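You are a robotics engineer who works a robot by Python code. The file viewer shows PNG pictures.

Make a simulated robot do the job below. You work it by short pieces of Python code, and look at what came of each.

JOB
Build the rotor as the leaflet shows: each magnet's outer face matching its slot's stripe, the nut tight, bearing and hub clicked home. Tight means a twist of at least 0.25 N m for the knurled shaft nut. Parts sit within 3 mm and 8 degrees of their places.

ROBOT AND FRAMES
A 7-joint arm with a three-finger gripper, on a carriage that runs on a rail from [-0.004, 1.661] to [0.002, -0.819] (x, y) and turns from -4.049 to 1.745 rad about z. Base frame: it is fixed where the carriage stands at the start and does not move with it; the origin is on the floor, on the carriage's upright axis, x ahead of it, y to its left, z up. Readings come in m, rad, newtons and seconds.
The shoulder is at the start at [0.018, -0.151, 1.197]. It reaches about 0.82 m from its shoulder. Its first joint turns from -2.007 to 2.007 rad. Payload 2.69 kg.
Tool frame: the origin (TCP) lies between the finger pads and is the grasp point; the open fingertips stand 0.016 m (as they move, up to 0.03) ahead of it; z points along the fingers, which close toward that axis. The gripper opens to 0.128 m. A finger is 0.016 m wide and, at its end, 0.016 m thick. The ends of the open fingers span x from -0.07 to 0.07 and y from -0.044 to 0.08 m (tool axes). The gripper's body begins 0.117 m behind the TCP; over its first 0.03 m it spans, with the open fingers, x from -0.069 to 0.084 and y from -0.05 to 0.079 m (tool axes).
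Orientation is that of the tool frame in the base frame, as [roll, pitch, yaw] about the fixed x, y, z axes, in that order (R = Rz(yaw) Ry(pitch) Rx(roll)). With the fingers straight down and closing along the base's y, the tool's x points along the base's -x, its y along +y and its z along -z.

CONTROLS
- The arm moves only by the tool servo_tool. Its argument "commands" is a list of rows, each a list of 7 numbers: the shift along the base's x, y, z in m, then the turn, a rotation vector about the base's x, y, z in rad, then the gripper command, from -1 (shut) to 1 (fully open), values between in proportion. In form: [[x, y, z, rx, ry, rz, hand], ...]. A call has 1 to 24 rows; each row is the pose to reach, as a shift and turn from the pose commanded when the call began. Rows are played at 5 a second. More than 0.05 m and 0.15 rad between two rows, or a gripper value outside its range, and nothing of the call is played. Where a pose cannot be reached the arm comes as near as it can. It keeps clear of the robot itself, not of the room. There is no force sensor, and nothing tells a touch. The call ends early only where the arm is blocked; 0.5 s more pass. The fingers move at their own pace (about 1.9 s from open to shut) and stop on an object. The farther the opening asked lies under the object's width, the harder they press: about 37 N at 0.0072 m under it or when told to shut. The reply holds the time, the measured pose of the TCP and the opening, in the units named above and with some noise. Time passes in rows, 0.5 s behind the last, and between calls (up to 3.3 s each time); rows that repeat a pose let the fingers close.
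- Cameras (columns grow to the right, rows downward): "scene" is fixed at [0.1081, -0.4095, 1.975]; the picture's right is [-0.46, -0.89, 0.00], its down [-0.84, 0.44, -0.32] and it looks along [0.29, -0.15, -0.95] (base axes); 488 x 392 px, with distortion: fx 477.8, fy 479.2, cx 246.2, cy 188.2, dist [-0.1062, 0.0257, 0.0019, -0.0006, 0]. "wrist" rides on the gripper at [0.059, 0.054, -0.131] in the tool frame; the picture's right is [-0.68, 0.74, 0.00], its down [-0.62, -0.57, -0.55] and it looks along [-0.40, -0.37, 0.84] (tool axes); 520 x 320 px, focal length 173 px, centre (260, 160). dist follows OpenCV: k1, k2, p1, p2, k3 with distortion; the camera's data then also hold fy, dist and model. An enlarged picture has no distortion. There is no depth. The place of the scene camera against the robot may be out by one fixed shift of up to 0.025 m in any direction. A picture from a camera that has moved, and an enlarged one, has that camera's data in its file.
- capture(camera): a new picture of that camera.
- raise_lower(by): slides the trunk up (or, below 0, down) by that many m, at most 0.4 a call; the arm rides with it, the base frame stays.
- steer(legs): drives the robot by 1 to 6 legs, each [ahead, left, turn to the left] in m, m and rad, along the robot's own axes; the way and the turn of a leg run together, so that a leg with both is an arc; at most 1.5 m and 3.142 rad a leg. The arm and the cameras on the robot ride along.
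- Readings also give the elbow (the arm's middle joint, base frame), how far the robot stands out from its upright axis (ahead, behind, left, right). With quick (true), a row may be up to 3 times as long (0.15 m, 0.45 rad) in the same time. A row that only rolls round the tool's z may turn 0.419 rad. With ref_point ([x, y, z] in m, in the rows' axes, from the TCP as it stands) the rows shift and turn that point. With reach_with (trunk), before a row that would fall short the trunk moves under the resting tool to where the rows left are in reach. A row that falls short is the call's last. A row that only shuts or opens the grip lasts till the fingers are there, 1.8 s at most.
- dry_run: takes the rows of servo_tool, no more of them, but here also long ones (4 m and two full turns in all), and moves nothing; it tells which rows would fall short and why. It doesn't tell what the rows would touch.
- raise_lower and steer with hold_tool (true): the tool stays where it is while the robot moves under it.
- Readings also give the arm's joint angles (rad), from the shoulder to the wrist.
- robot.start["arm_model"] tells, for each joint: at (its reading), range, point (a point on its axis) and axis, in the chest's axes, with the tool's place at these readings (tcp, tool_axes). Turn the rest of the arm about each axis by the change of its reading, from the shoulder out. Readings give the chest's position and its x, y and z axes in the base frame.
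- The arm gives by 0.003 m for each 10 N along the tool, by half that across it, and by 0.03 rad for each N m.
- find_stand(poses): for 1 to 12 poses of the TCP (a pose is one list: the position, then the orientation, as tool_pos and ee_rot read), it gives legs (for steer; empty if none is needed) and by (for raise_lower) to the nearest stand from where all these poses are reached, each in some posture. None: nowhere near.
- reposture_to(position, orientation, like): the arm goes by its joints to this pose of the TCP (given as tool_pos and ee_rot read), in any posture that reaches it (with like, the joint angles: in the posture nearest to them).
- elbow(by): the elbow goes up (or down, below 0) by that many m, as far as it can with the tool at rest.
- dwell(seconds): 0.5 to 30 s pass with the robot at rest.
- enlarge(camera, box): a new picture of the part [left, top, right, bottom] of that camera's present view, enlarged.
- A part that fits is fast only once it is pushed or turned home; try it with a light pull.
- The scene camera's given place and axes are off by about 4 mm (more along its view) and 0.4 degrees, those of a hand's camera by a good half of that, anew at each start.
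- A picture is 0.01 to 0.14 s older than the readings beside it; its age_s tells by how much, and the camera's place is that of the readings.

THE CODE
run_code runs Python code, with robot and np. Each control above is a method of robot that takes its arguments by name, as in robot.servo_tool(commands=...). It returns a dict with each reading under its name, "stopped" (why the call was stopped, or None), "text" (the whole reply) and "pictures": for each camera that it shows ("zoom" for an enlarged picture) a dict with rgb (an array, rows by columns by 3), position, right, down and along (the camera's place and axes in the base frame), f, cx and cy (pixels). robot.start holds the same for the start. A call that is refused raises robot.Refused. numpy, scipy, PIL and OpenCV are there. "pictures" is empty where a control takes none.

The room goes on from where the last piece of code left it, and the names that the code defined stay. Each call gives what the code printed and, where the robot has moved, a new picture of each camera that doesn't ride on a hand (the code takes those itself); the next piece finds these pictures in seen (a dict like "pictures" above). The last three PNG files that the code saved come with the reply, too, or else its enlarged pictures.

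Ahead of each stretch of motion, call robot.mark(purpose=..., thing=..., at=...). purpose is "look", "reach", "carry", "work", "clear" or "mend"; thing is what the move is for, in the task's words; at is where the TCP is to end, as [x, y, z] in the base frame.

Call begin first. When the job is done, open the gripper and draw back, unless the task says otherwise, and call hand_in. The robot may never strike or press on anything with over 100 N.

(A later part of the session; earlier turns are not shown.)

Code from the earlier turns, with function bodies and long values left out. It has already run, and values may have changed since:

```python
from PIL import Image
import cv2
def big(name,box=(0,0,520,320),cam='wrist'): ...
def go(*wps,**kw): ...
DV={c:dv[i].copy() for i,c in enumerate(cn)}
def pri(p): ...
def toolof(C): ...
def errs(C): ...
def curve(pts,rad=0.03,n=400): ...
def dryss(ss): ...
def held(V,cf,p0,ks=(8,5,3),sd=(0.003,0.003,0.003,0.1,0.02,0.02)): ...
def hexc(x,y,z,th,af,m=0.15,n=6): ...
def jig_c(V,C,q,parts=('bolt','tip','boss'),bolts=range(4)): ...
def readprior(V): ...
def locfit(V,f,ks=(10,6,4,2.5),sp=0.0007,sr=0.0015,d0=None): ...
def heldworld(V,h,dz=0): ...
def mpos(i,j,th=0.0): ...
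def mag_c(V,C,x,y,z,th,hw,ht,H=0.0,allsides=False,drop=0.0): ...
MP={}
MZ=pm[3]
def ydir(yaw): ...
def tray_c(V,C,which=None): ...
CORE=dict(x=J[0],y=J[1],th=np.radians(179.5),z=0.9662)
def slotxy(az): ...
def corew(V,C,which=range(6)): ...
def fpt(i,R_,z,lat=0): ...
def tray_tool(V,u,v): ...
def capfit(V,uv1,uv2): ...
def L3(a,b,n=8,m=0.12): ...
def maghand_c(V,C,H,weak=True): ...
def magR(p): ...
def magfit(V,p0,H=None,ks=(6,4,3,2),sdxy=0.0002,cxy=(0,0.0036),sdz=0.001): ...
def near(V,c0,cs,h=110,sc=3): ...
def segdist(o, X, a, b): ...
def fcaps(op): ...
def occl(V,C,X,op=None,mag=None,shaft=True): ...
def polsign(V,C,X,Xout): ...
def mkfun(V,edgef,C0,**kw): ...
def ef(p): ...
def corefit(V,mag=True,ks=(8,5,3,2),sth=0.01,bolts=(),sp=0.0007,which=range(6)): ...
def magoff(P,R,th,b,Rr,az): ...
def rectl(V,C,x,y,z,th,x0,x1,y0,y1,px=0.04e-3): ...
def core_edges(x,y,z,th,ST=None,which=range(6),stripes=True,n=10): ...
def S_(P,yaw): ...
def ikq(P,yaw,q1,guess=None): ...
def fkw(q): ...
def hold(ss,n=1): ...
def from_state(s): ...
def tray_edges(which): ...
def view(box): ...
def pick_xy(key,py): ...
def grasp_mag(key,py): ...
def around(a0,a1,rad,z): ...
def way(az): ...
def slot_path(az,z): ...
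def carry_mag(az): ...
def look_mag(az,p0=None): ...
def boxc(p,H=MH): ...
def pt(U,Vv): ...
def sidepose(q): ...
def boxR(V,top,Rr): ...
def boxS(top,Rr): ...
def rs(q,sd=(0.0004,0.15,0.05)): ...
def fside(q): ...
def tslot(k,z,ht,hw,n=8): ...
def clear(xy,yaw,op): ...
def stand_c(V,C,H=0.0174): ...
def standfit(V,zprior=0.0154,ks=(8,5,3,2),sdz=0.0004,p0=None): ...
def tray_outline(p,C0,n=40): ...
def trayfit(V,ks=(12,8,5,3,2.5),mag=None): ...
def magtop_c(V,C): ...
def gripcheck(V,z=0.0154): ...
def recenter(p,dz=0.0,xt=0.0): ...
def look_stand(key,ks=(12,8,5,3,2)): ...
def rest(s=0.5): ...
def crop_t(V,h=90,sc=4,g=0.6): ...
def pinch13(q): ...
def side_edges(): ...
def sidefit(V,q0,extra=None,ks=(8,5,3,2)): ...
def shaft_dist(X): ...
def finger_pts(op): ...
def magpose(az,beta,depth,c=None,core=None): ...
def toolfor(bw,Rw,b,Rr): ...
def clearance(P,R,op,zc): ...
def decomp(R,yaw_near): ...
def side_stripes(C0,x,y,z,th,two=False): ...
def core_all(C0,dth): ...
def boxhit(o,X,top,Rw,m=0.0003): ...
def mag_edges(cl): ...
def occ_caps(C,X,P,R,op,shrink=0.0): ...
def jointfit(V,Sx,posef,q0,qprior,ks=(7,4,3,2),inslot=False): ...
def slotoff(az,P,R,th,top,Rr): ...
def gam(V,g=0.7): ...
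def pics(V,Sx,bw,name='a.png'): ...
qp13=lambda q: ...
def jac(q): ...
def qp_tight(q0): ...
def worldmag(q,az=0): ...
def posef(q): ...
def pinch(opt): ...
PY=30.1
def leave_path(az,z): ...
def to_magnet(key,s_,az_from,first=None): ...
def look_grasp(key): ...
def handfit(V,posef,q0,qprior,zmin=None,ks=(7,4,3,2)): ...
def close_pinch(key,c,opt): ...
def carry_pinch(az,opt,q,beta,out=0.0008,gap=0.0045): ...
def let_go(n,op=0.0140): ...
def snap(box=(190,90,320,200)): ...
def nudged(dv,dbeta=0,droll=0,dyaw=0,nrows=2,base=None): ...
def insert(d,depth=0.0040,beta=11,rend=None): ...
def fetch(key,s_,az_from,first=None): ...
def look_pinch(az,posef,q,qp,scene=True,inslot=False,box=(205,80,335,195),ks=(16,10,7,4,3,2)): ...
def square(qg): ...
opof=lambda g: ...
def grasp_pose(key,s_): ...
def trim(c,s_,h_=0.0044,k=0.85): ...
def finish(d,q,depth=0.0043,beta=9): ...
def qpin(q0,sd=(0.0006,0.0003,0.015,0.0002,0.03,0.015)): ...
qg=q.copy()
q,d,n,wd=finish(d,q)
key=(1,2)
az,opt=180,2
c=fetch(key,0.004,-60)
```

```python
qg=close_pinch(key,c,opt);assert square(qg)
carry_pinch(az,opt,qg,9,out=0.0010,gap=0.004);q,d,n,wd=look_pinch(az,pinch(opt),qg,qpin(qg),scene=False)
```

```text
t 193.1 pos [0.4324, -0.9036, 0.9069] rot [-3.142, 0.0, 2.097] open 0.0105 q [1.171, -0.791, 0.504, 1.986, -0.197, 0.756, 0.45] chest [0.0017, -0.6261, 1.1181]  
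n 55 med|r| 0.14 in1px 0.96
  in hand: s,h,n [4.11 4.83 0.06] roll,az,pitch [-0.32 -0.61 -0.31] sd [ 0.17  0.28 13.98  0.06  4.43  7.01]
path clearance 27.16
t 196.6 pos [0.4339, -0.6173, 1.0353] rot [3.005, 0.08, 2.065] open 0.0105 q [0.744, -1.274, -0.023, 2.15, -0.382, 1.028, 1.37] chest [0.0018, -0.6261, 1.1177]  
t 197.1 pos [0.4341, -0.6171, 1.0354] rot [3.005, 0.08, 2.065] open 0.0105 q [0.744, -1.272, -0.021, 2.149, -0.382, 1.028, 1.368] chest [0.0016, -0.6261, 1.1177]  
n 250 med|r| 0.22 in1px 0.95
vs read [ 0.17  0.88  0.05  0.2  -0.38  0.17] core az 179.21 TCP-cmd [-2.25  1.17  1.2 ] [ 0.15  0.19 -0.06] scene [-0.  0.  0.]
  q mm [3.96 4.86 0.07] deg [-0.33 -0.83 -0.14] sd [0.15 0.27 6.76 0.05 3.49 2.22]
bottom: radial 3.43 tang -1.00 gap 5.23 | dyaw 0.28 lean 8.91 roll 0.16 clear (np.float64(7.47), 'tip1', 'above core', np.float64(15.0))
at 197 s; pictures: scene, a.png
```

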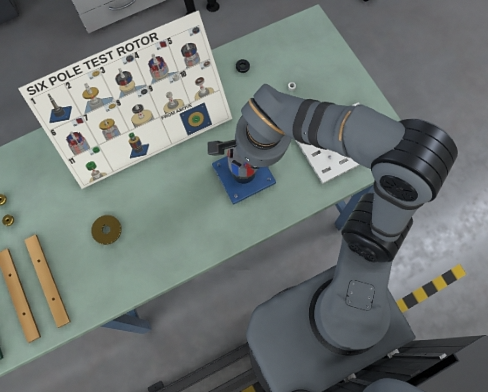

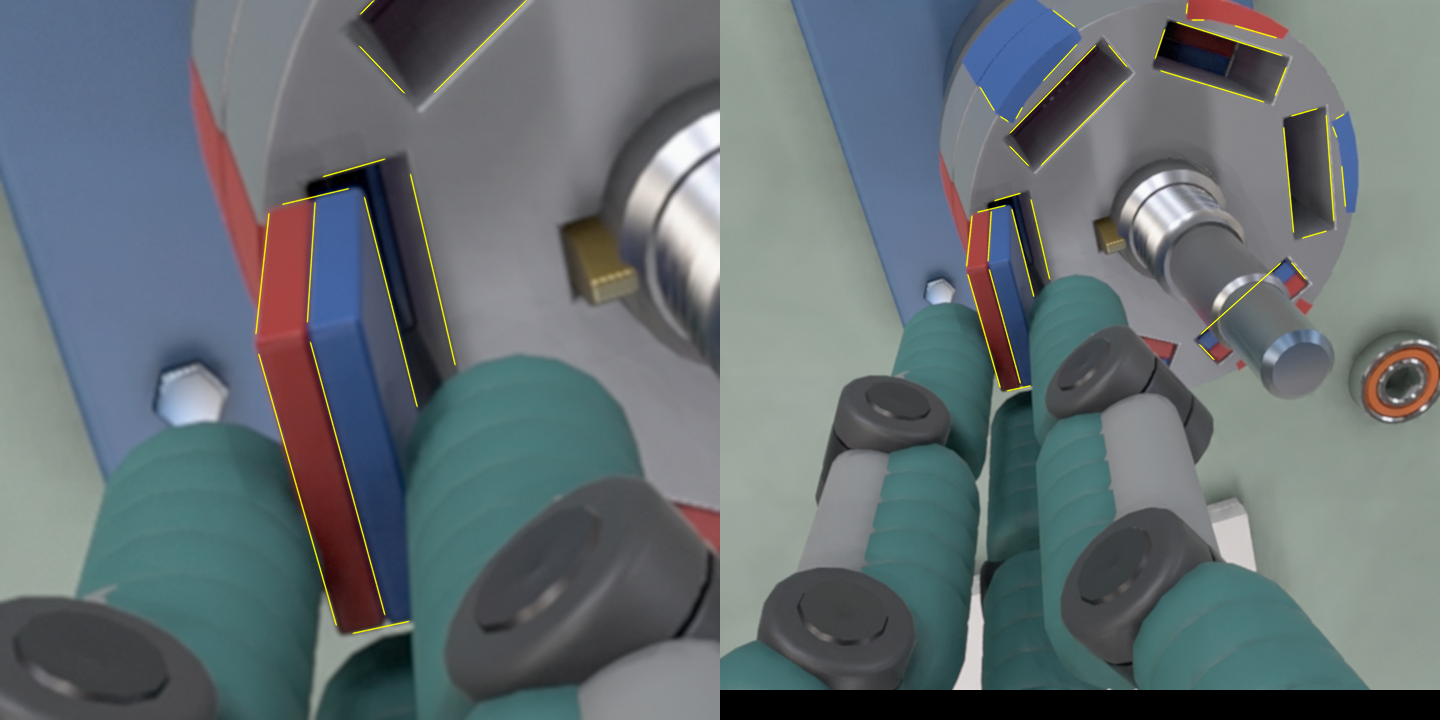

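```python
qg=q.copy()
go(nudged([-0.0023,0.0011,-0.0036]));rest();q,d,n,wd=look_pinch(az,pinch(opt),qg,qpin(qg),scene=False)
```

```text
t 197.9 pos [0.4381, -0.6202, 1.0313] rot [3.005, 0.08, 2.065] open 0.0105 q [0.749, -1.264, -0.003, 2.149, -0.374, 1.005, 1.361] chest [0.0016, -0.6261, 1.1177]  
t 198.4 pos [0.438, -0.62, 1.0313] rot [3.005, 0.08, 2.065] open 0.0105 q [0.749, -1.264, -0.005, 2.15, -0.374, 1.005, 1.363] chest [0.0017, -0.6261, 1.1177]  
n 235 med|r| 0.25 in1px 0.95
vs read [ 0.13  1.28  0.06  0.25 -0.12  0.22] core az 179.16 TCP-cmd [-0.73  0.16  0.3 ] [ 0.16  0.14 -0.06] scene [ 0. -0.  0.]
  q mm [4.   4.92 0.06] deg [-0.2  -0.96 -0.16] sd [0.15 0.27 6.53 0.05 3.53 2.57]
bottom: radial -0.41 tang 1.11 gap 0.78 | dyaw 0.45 lean 8.95 roll 0.06 clear (np.float64(3.07), 'tip1', 'above core', np.float64(10.5))
at 198 s; pictures: scene, a.png
```

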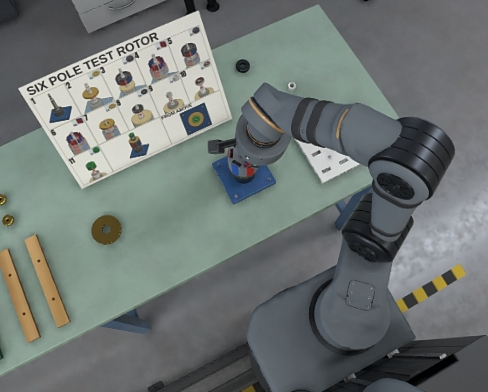

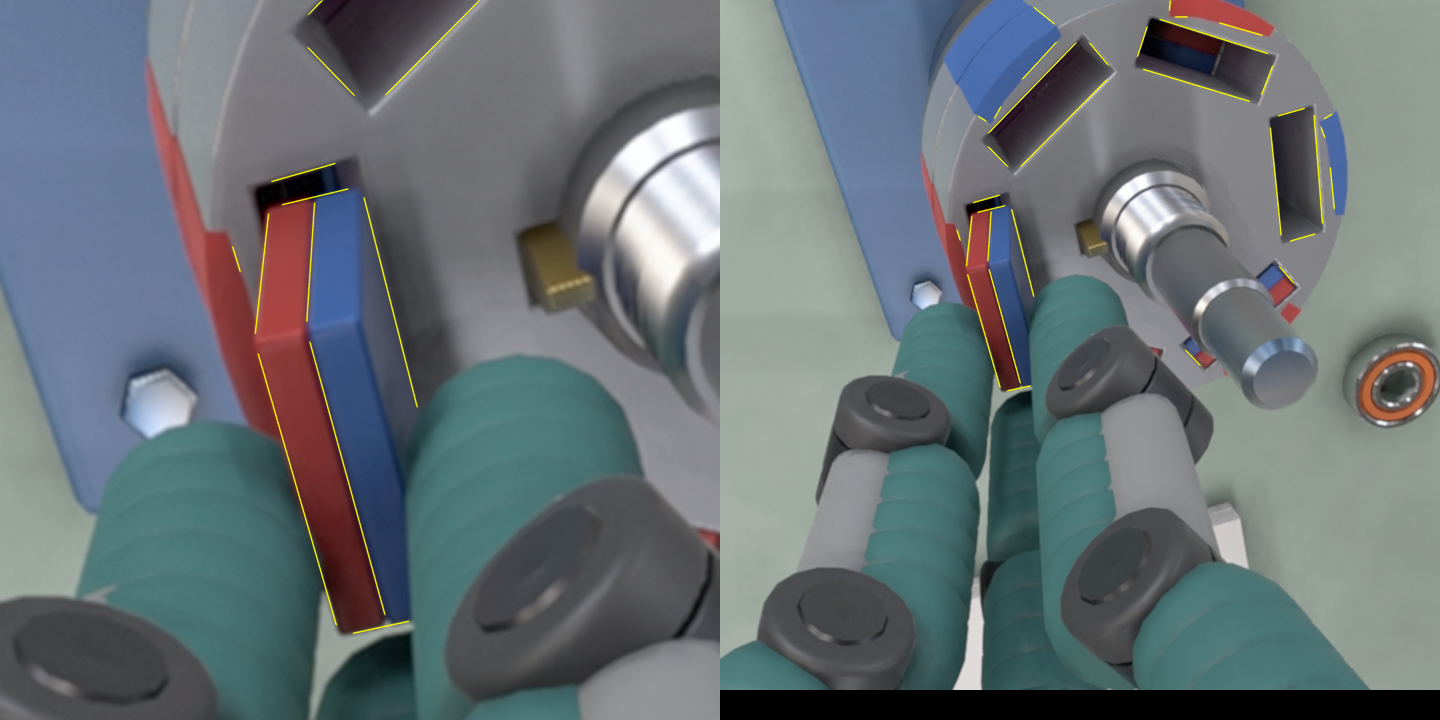

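```python
go(nudged([0.0005,-0.0008,-0.0006],dyaw=-0.3));rest();q,d,n,wd=look_pinch(az,pinch(opt),qg,qpin(qg),scene=False)
```

```text
t 199.0 pos [0.4369, -0.6185, 1.0299] rot [3.005, 0.08, 2.065] open 0.0105 q [0.749, -1.267, -0.005, 2.155, -0.374, 0.998, 1.368] chest [0.0017, -0.6261, 1.1177]  
t 199.5 pos [0.4369, -0.6184, 1.0301] rot [3.005, 0.08, 2.065] open 0.0105 q [0.749, -1.267, -0.005, 2.155, -0.374, 1.0, 1.368] chest [0.0017, -0.6261, 1.1177]  
n 248 med|r| 0.22 in1px 0.94
vs read [ 0.34  0.81 -0.23  0.1  -0.21  0.15] core az 179.19 TCP-cmd [-1.05 -0.17 -0.09] [0.18 0.16 0.27] scene [0. 0. 0.]
  q mm [3.97 4.89 0.1 ] deg [-0.16 -0.81 -0.34] sd [0.14 0.27 6.35 0.05 3.45 2.25]
bottom: radial 0.56 tang 0.62 gap -0.26 | dyaw 0.30 lean 8.74 roll 0.04 clear (np.float64(3.72), 'tip1', 'above core', np.float64(9.6))
at 200 s; pictures: scene, a.png
```

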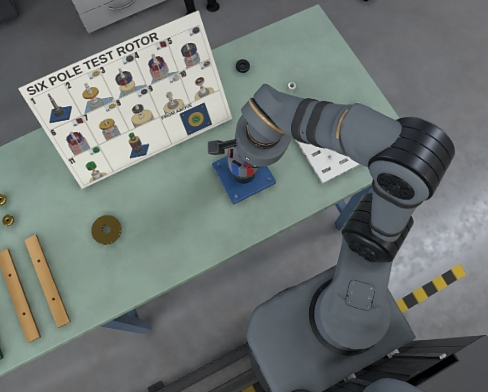

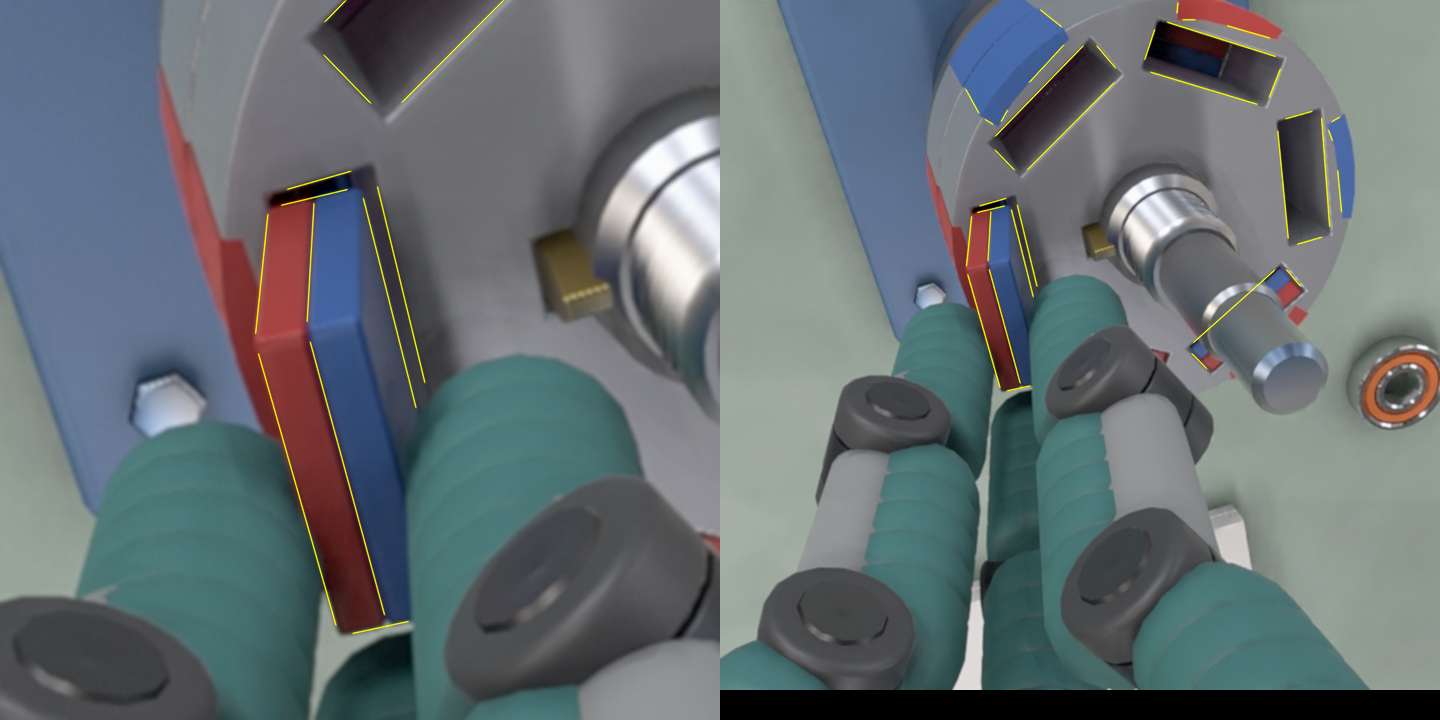

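```python
q,d,n,wd=finish(d,q)
```

```text
t 200.4 pos [0.4384, -0.6167, 1.0272] rot [3.006, 0.082, 2.065] open 0.0105 q [0.745, -1.262, 0.007, 2.155, -0.37, 0.988, 1.374] chest [0.0012, -0.6255, 1.1171]  
t 200.9 pos [0.4385, -0.6167, 1.0271] rot [3.006, 0.082, 2.067] open 0.0105 q [0.745, -1.262, 0.007, 2.154, -0.37, 0.988, 1.372] chest [0.0013, -0.6256, 1.1171]  
n 212 med|r| 0.27 in1px 0.97
vs read [ 0.19 -0.09  0.18  0.01 -0.22  0.03] core az 179.23 TCP-cmd [-0.57  0.38  0.74] [0.06 0.22 0.29] scene [-0.  0. -0.]
  q mm [4.   4.92 0.09] deg [-0.54 -0.81 -0.19] sd [ 0.17  0.28 13.64  0.06  4.39  5.7 ]
bottom: radial -0.86 tang -0.46 gap -3.43 | dyaw 0.31 lean 8.83 roll 0.29 clear (np.float64(2.15), 'tip1', 'above core', np.float64(6.3))
t 201.5 pos [0.4408, -0.617, 1.028] rot [3.001, 0.087, 2.065] open 0.0146 q [0.742, -1.265, 0.005, 2.157, -0.379, 0.984, 1.388] chest [0.0014, -0.6255, 1.1172]  
t 202.9 pos [0.4357, -0.6177, 1.0497] rot [2.999, 0.087, 2.065] open 0.0146 q [0.733, -1.26, -0.045, 2.115, -0.405, 1.093, 1.344] chest [0.0015, -0.6255, 1.1171]
at 203 s; pictures: scene, b.png, a.png
```

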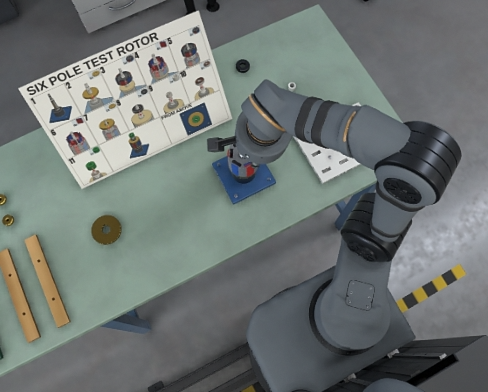

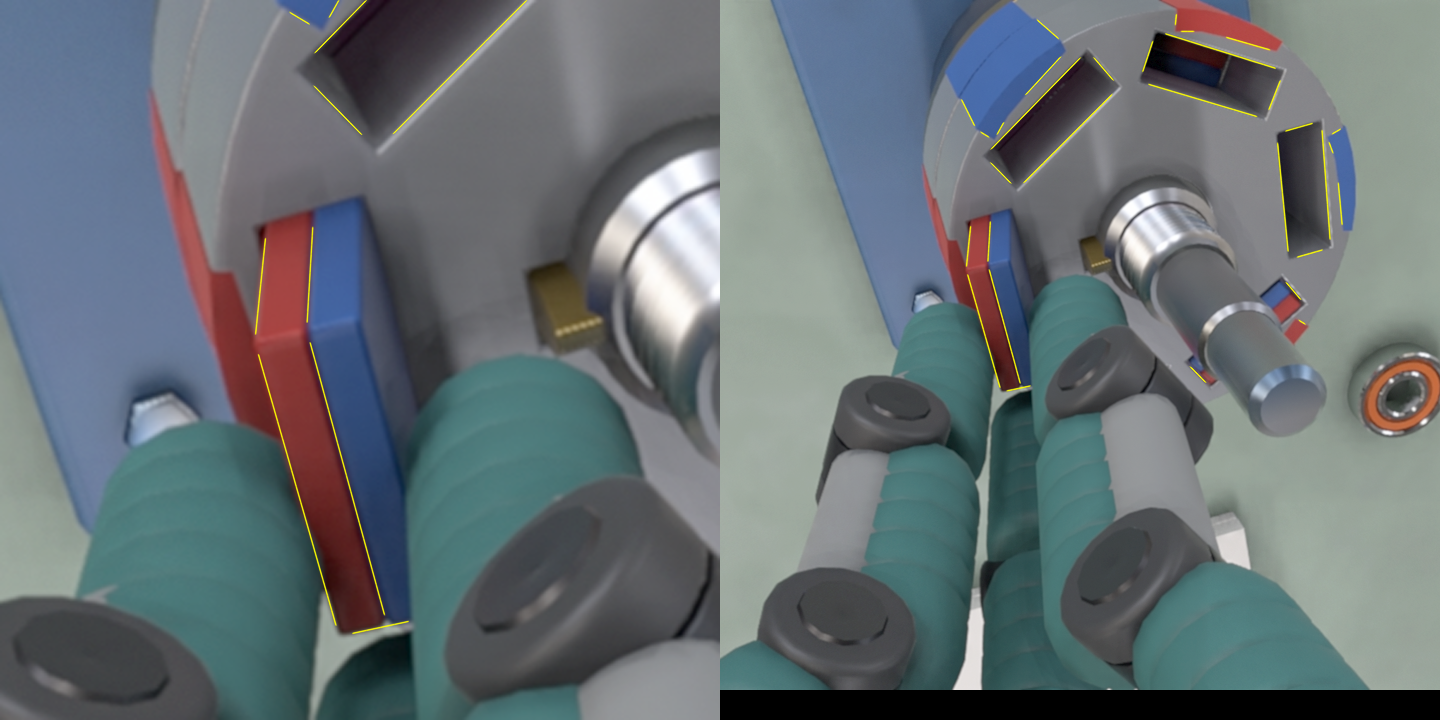

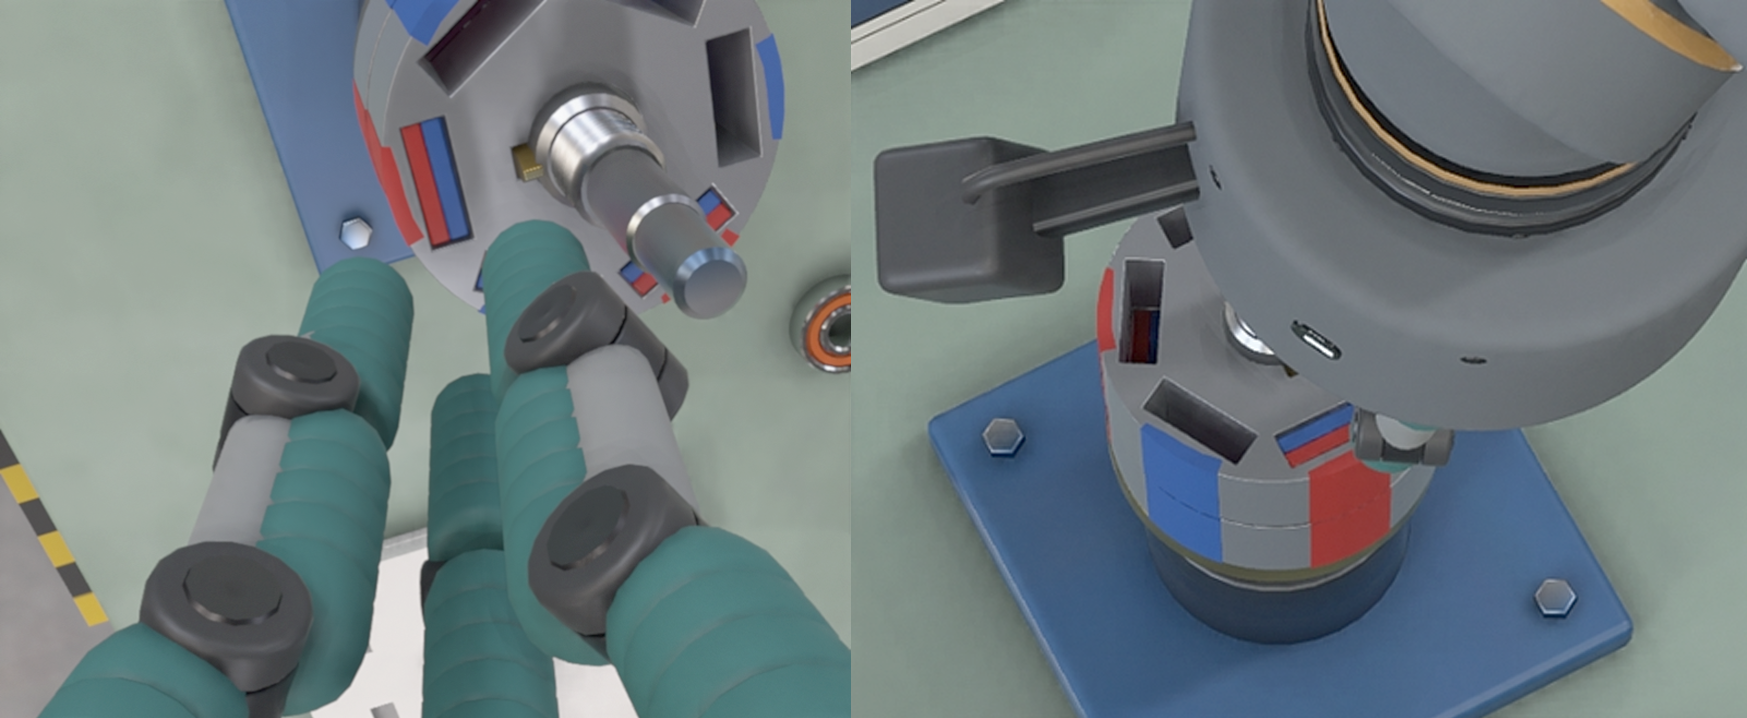

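```python
CORE['th']=np.radians(179.22)
key=(1,1);az,opt=0,1
c=fetch(key,0.004,180)
```

```text
t 205.5 pos [0.4308, -0.8555, 0.9077] rot [-3.141, -0.002, 2.095] open 0.0193 q [1.18, -0.935, 0.463, 2.07, -0.182, 0.71, 0.6] chest [0.0014, -0.6256, 1.1166]  
t 206.0 pos [0.431, -0.8553, 0.908] rot [3.141, 0.0, 2.095] open 0.0193 q [1.18, -0.937, 0.461, 2.07, -0.182, 0.709, 0.6] chest [0.0016, -0.6255, 1.1166]  
n 152 med|r| 0.32 in1px 0.97
vs readings [-1.06  0.78  0.56  0.3   0.92 -0.82] sd [0.04 0.05 0.08] TCP-cmd mm [-1.54 -0.48 -0.29] deg [ 0.06  0.05 -0.06]
magnet top in tool [10.    8.02 15.22] s 6.27 normal 1.95 h 4.68
at 206 s; pictures: scene, a.png
```

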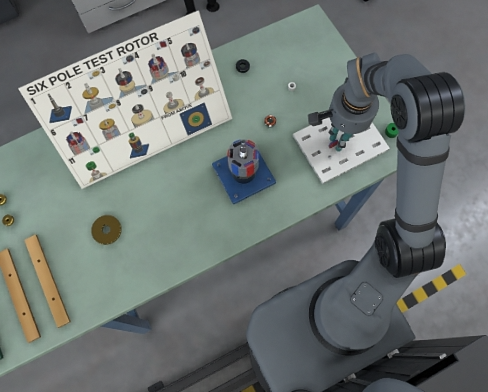

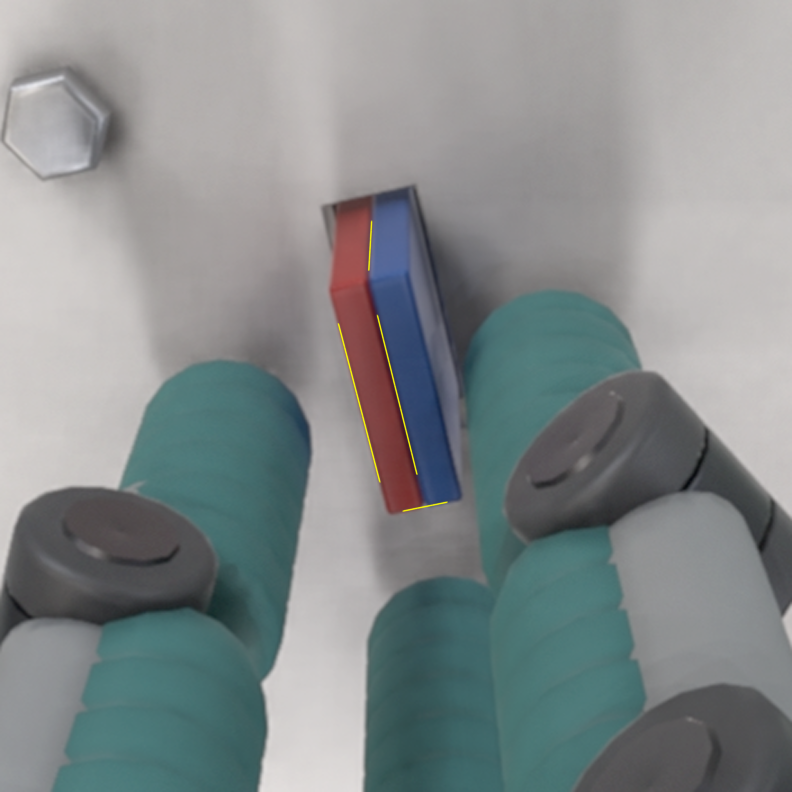

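```python
c=trim(c,0.0052,k=0.7)
```

```text
t 206.5 pos [0.4322, -0.8533, 0.908] rot [-3.141, 0.0, 2.095] open 0.0193 q [1.175, -0.935, 0.463, 2.066, -0.182, 0.712, 0.604] chest [0.0017, -0.6254, 1.1166]  
n 185 med|r| 0.24 in1px 0.97
vs readings [-1.04  1.34  0.6  -0.07  0.8  -1.25] sd [0.04 0.05 0.06] TCP-cmd mm [-1.1   0.01 -0.59] deg [ 0.04  0.08 -0.06]
magnet top in tool [ 9.82  5.84 15.12] s 5.03 normal 0.15 h 4.78
at 207 s; pictures: scene, a.png
```

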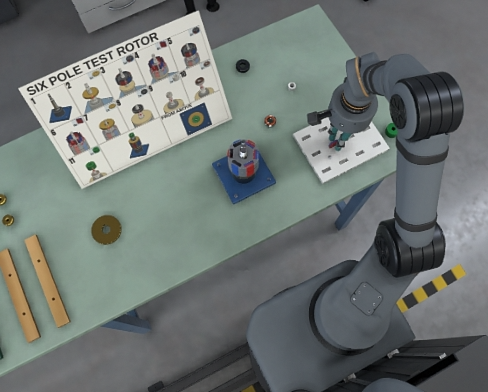

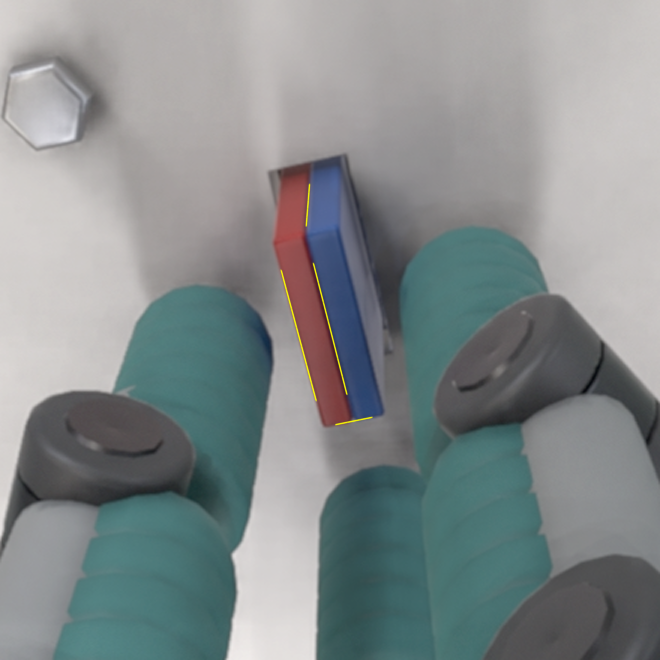

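```python
qg=close_pinch(key,c,opt);assert square(qg)
carry_pinch(az,opt,qg,9,out=0.0008,gap=0.004);q,d,n,wd=look_pinch(az,pinch(opt),qg,qpin(qg),scene=False)
```

```text
t 207.3 pos [0.4326, -0.8536, 0.908] rot [-3.141, 0.0, 2.095] open 0.0106 q [1.173, -0.935, 0.464, 2.065, -0.183, 0.712, 0.604] chest [0.0016, -0.6255, 1.1166]  
n 56 med|r| 0.17 in1px 0.96
  in hand: s,h,n [ 4.89  5.01 -0.06] roll,az,pitch [ 0.3  -0.69  0.32] sd [ 0.16  0.28 14.01  0.06  4.49  6.66]
path clearance 28.47
t 210.3 pos [0.5035, -0.617, 1.0343] rot [-3.008, -0.066, 2.061] open 0.0106 q [0.606, -0.906, 0.389, 1.576, -0.428, 1.574, 0.881] chest [0.0016, -0.6255, 1.1162]  
t 210.8 pos [0.5028, -0.6167, 1.0347] rot [-3.006, -0.067, 2.061] open 0.0106 q [0.606, -0.904, 0.391, 1.574, -0.428, 1.576, 0.878] chest [0.0015, -0.6258, 1.1162]  
n 248 med|r| 0.24 in1px 0.97
vs read [-0.72  0.17  0.5  -0.09  0.25  0.06] core az 179.11 TCP-cmd [-2.25  2.32  0.08] [-0.09 -0.07 -0.18] scene [ 0. -0.  0.]
  q mm [ 4.79  4.94 -0.07] deg [ 0.01 -0.81  0.44] sd [0.15 0.28 7.45 0.05 3.83 2.39]
bottom: radial -1.55 tang 2.10 gap 3.99 | dyaw 0.04 lean 9.11 roll 0.38 clear (np.float64(2.44), 'tip2', 'above core', np.float64(13.8))
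at 211 s; pictures: scene, a.png
```

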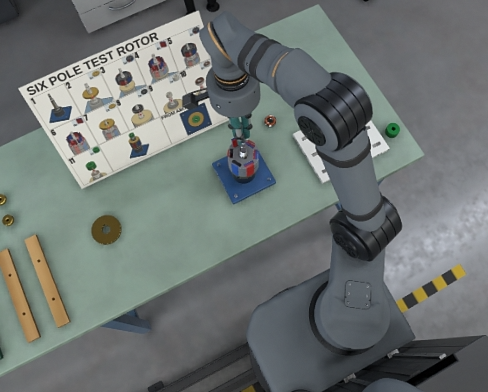

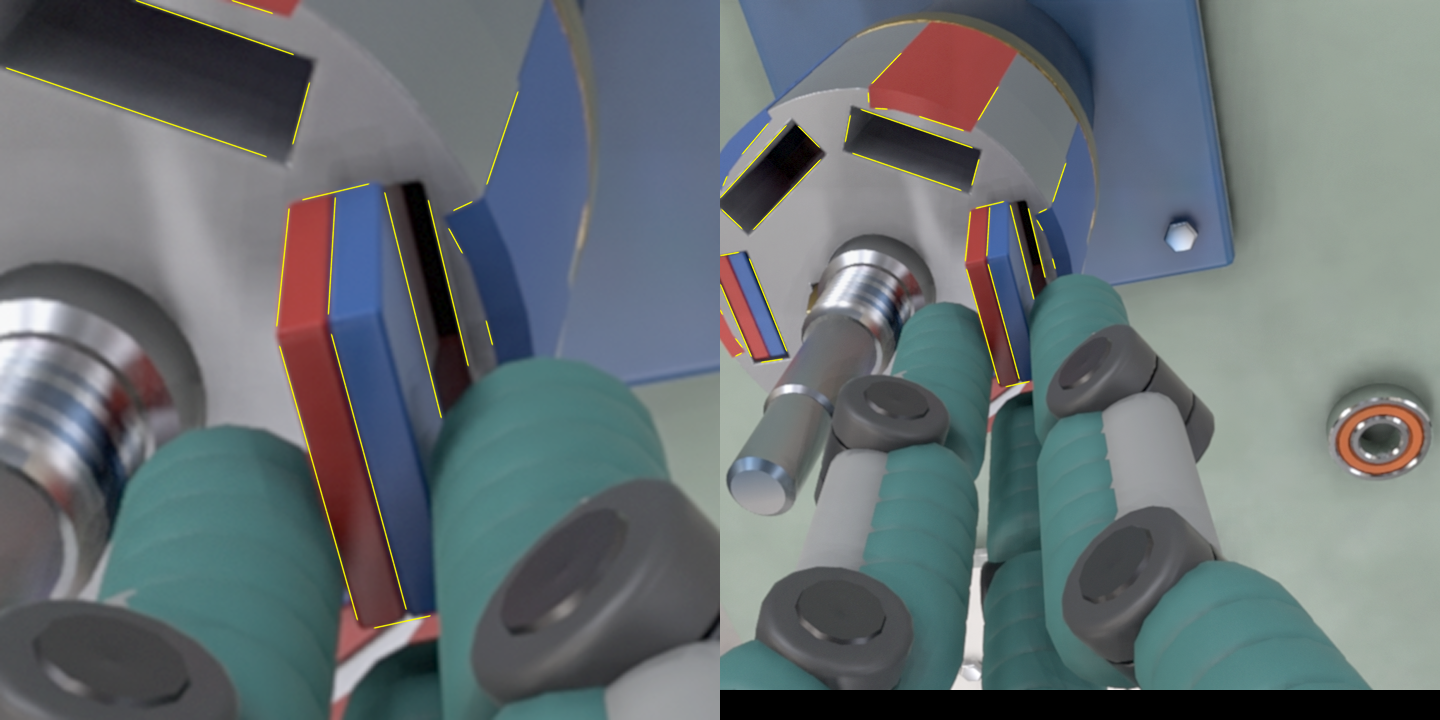

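```python
qg=q.copy()
go(nudged([0.0008,-0.0013,-0.0027]));rest();q,d,n,wd=look_pinch(az,pinch(opt),qg,qpin(qg),scene=False)
```

```text
t 211.6 pos [0.5065, -0.6201, 1.0307] rot [-3.008, -0.068, 2.064] open 0.0106 q [0.609, -0.901, 0.4, 1.574, -0.424, 1.567, 0.873] chest [0.0016, -0.6258, 1.1162]  
t 212.1 pos [0.5063, -0.62, 1.0309] rot [-3.008, -0.068, 2.061] open 0.0106 q [0.609, -0.901, 0.398, 1.574, -0.424, 1.567, 0.874] chest [0.0015, -0.6258, 1.1162]  
n 231 med|r| 0.19 in1px 0.97
vs read [-1.65  0.82  0.4  -0.13  0.32  0.  ] core az 179.20 TCP-cmd [-1.18  1.02  0.07] [-0.01 -0.11 -0.11] scene [-0.  0.  0.]
  q mm [ 4.84  4.9  -0.06] deg [ 0.31 -0.79  0.39] sd [0.14 0.27 6.42 0.05 3.45 2.12]
bottom: radial 0.37 tang -0.32 gap 1.28 | dyaw 0.01 lean 9.03 roll -0.01 clear (np.float64(3.93), 'tip2', 'above core', np.float64(11.1))
at 212 s; pictures: scene, a.png
```

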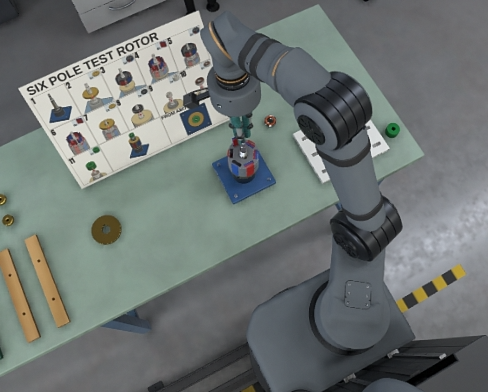

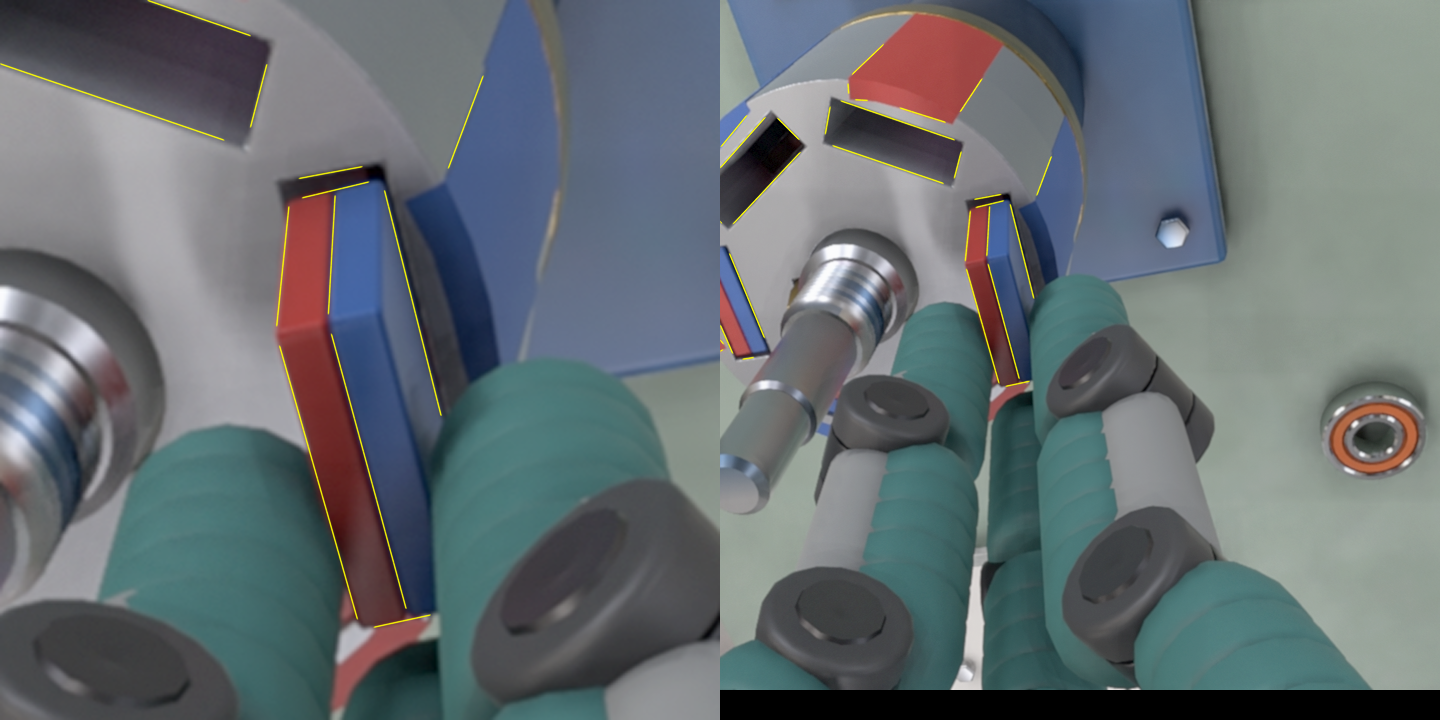

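```python
W1=big('W1');DV['W1']=DV[look_pinch.last[0]['name']]
q,d,n,wd=finish(d,q)
Image.fromarray(cv2.resize(gam(W1)['rgb'],None,fx=0.5,fy=0.5,interpolation=cv2.INTER_AREA)).save('c.png')
```

```text
t 213.0 pos [0.5045, -0.6204, 1.0273] rot [-3.008, -0.068, 2.061] open 0.0106 q [0.614, -0.906, 0.403, 1.588, -0.415, 1.543, 0.883] chest [0.0015, -0.6256, 1.1162]  
t 213.5 pos [0.5045, -0.6205, 1.0273] rot [-3.008, -0.068, 2.061] open 0.0106 q [0.614, -0.906, 0.401, 1.588, -0.414, 1.543, 0.883] chest [0.0015, -0.6256, 1.1162]  
n 197 med|r| 0.23 in1px 0.95
vs read [-1.49  1.05  0.03  0.01  0.4   0.06] core az 178.96 TCP-cmd [-1.2   0.49  0.89] [-0.   -0.1  -0.15] scene [ 0. -0.  0.]
  q mm [ 4.87  4.92 -0.08] deg [ 0.32 -0.73  0.41] sd [ 0.17  0.28 13.45  0.07  4.82  5.47]
bottom: radial -0.41 tang -0.48 gap -3.47 | dyaw 0.14 lean 9.06 roll -0.00 clear (np.float64(3.15), 'tip2', 'above core', np.float64(6.3))
t 214.0 pos [0.5054, -0.6201, 1.026] rot [-3.008, -0.068, 2.061] open 0.0144 q [0.616, -0.908, 0.403, 1.592, -0.412, 1.538, 0.885] chest [0.0014, -0.6258, 1.1162]  
t 215.3 pos [0.5092, -0.6198, 1.0486] rot [-3.008, -0.071, 2.062] open 0.0144 q [0.585, -0.866, 0.386, 1.524, -0.459, 1.648, 0.833] chest [0.0015, -0.6258, 1.1162]
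at 215 s; pictures: scene, b.png, a.png, c.png
```

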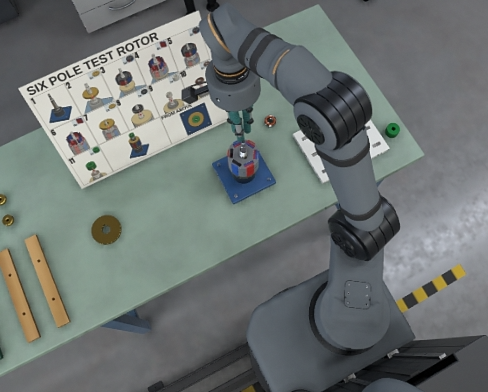

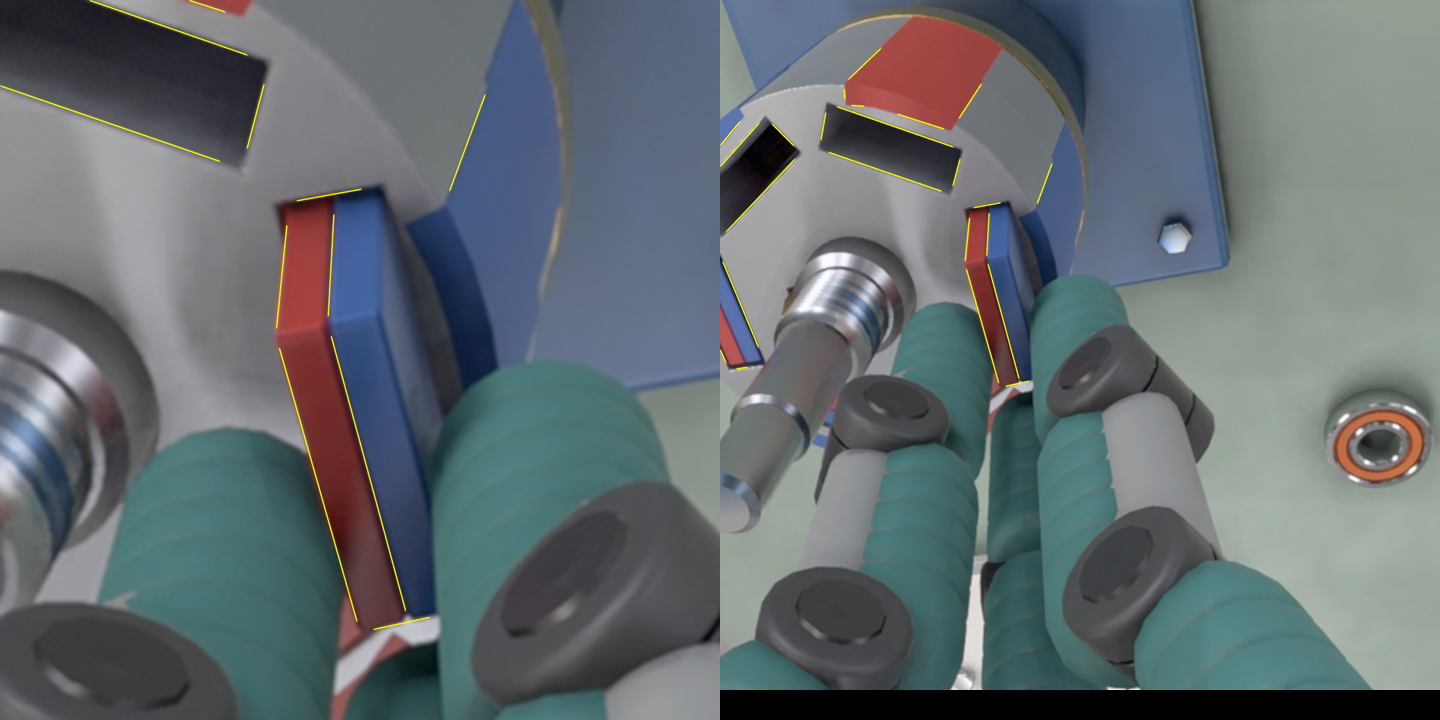

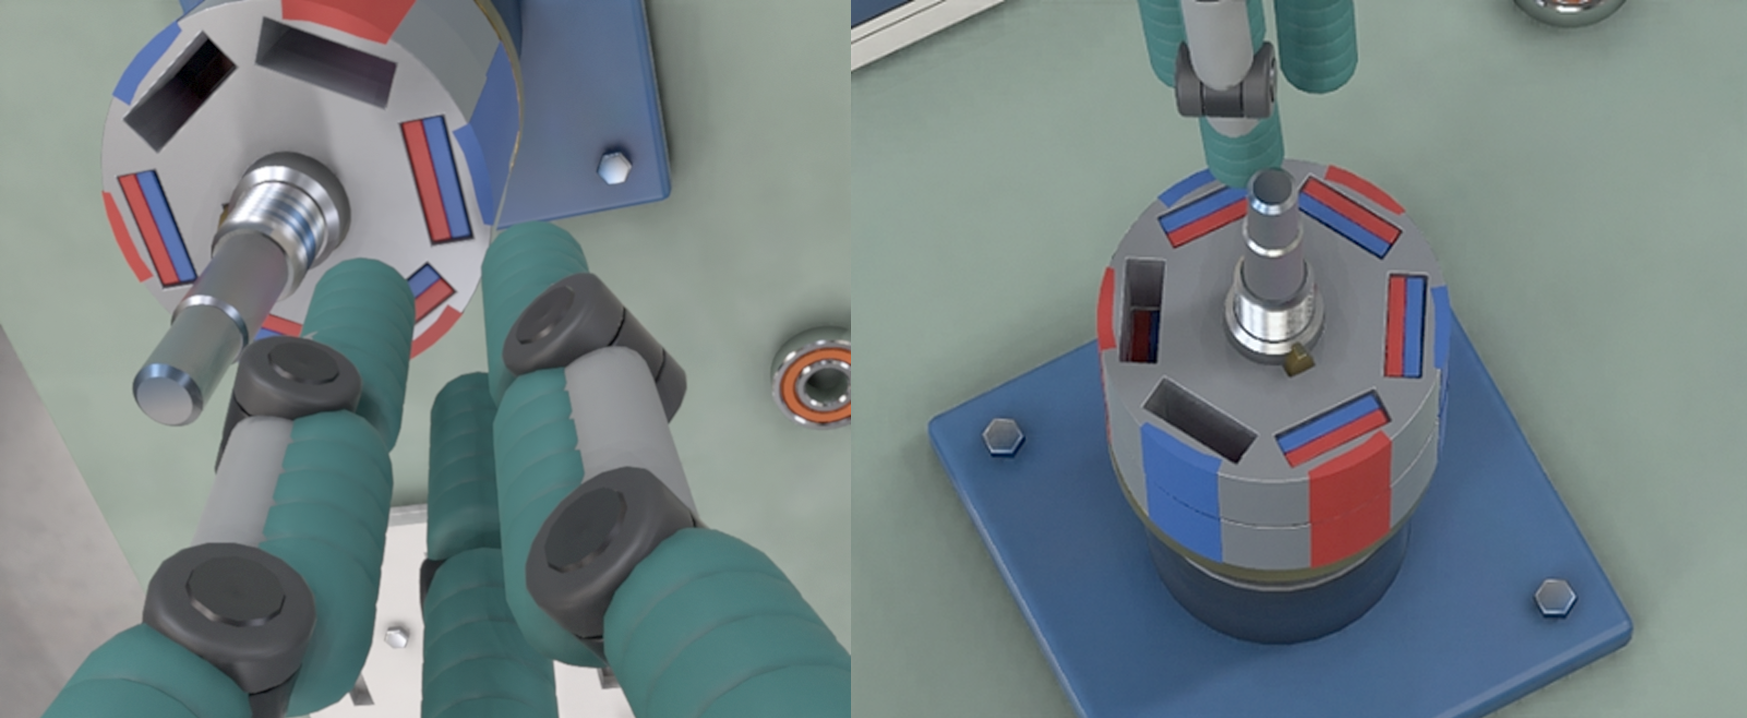

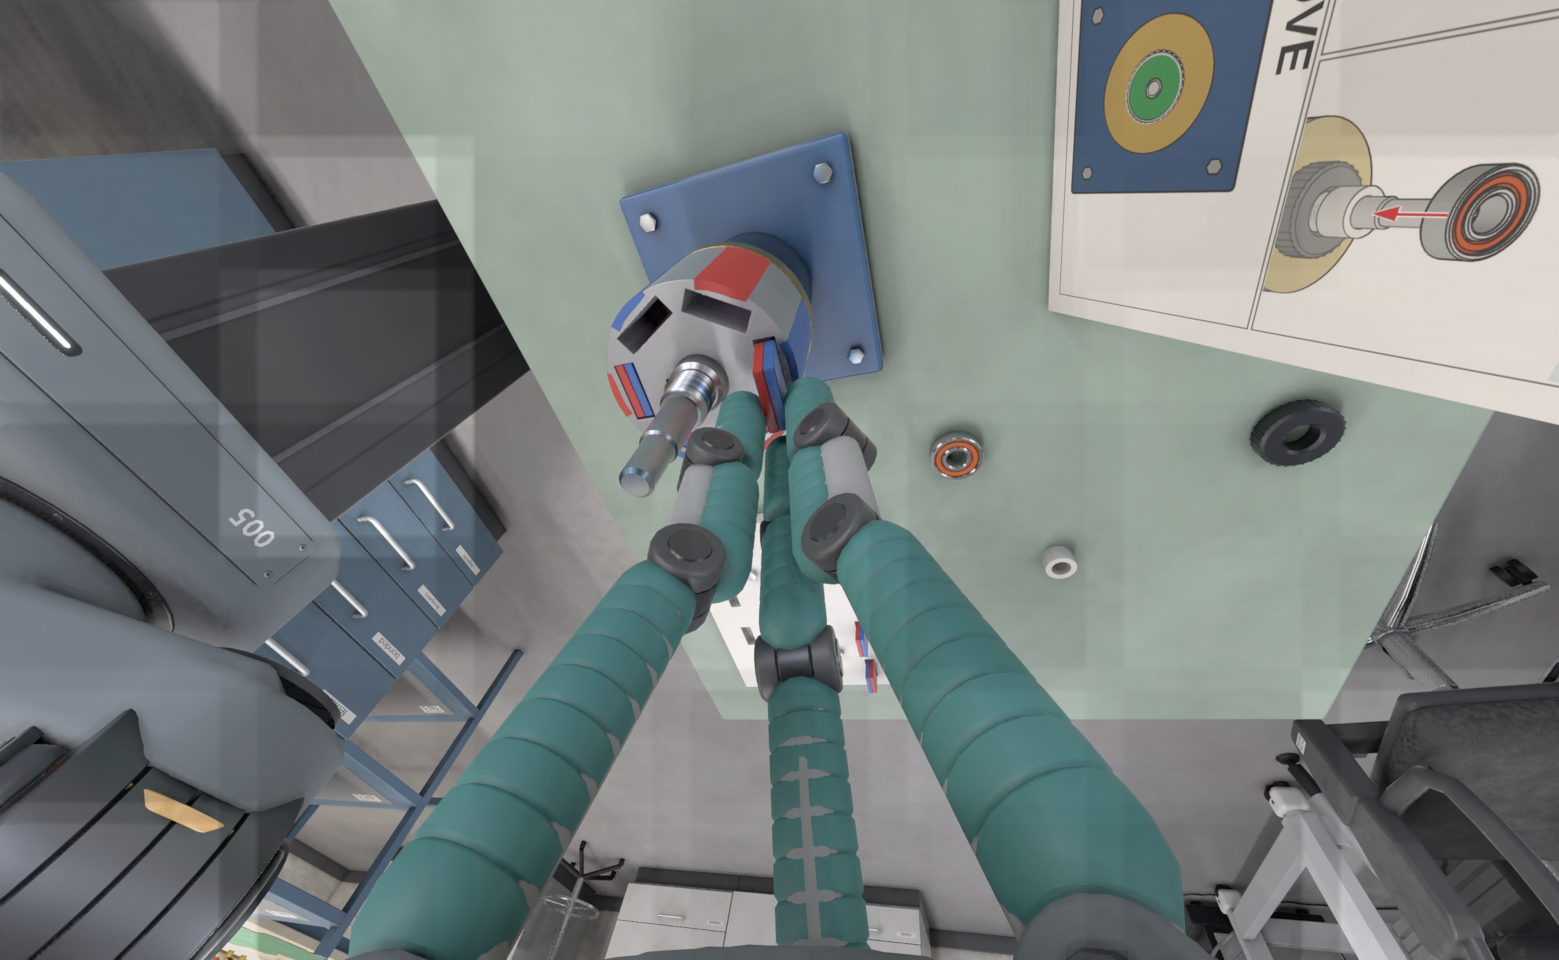

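```python
CORE['th']=np.radians(179.0)
def grasp_pose(key,s_): return np.r_[MP[key][:2]-(0.0064+s_)*ydir(PY+60),MZ+0.0154]-[0.0,0.0016,0.0005]
key=(2,3);az,opt=60,1
c=fetch(key,0.004,0)
```

```text
t 218.5 pos [0.4814, -0.9536, 0.9094] rot [-3.139, -0.002, 2.095] open 0.0197 q [1.162, -0.714, 0.679, 1.627, -0.26, 0.979, 0.319] chest [0.0012, -0.626, 1.1187]  
t 219.0 pos [0.4817, -0.9534, 0.9094] rot [-3.139, -0.002, 2.095] open 0.0197 q [1.162, -0.714, 0.679, 1.627, -0.26, 0.979, 0.319] chest [0.0015, -0.626, 1.1187]  
n 108 med|r| 0.27 in1px 0.92
vs readings [-0.63  0.91  0.24 -0.69  1.14  0.49] sd [0.05 0.09 0.17] TCP-cmd mm [0.03 1.43 1.44] deg [-0.03  0.22  0.02]
magnet top in tool [ 9.14  5.33 17.14] s 4.18 normal 0.05 h 2.76
at 219 s; pictures: scene, a.png
```

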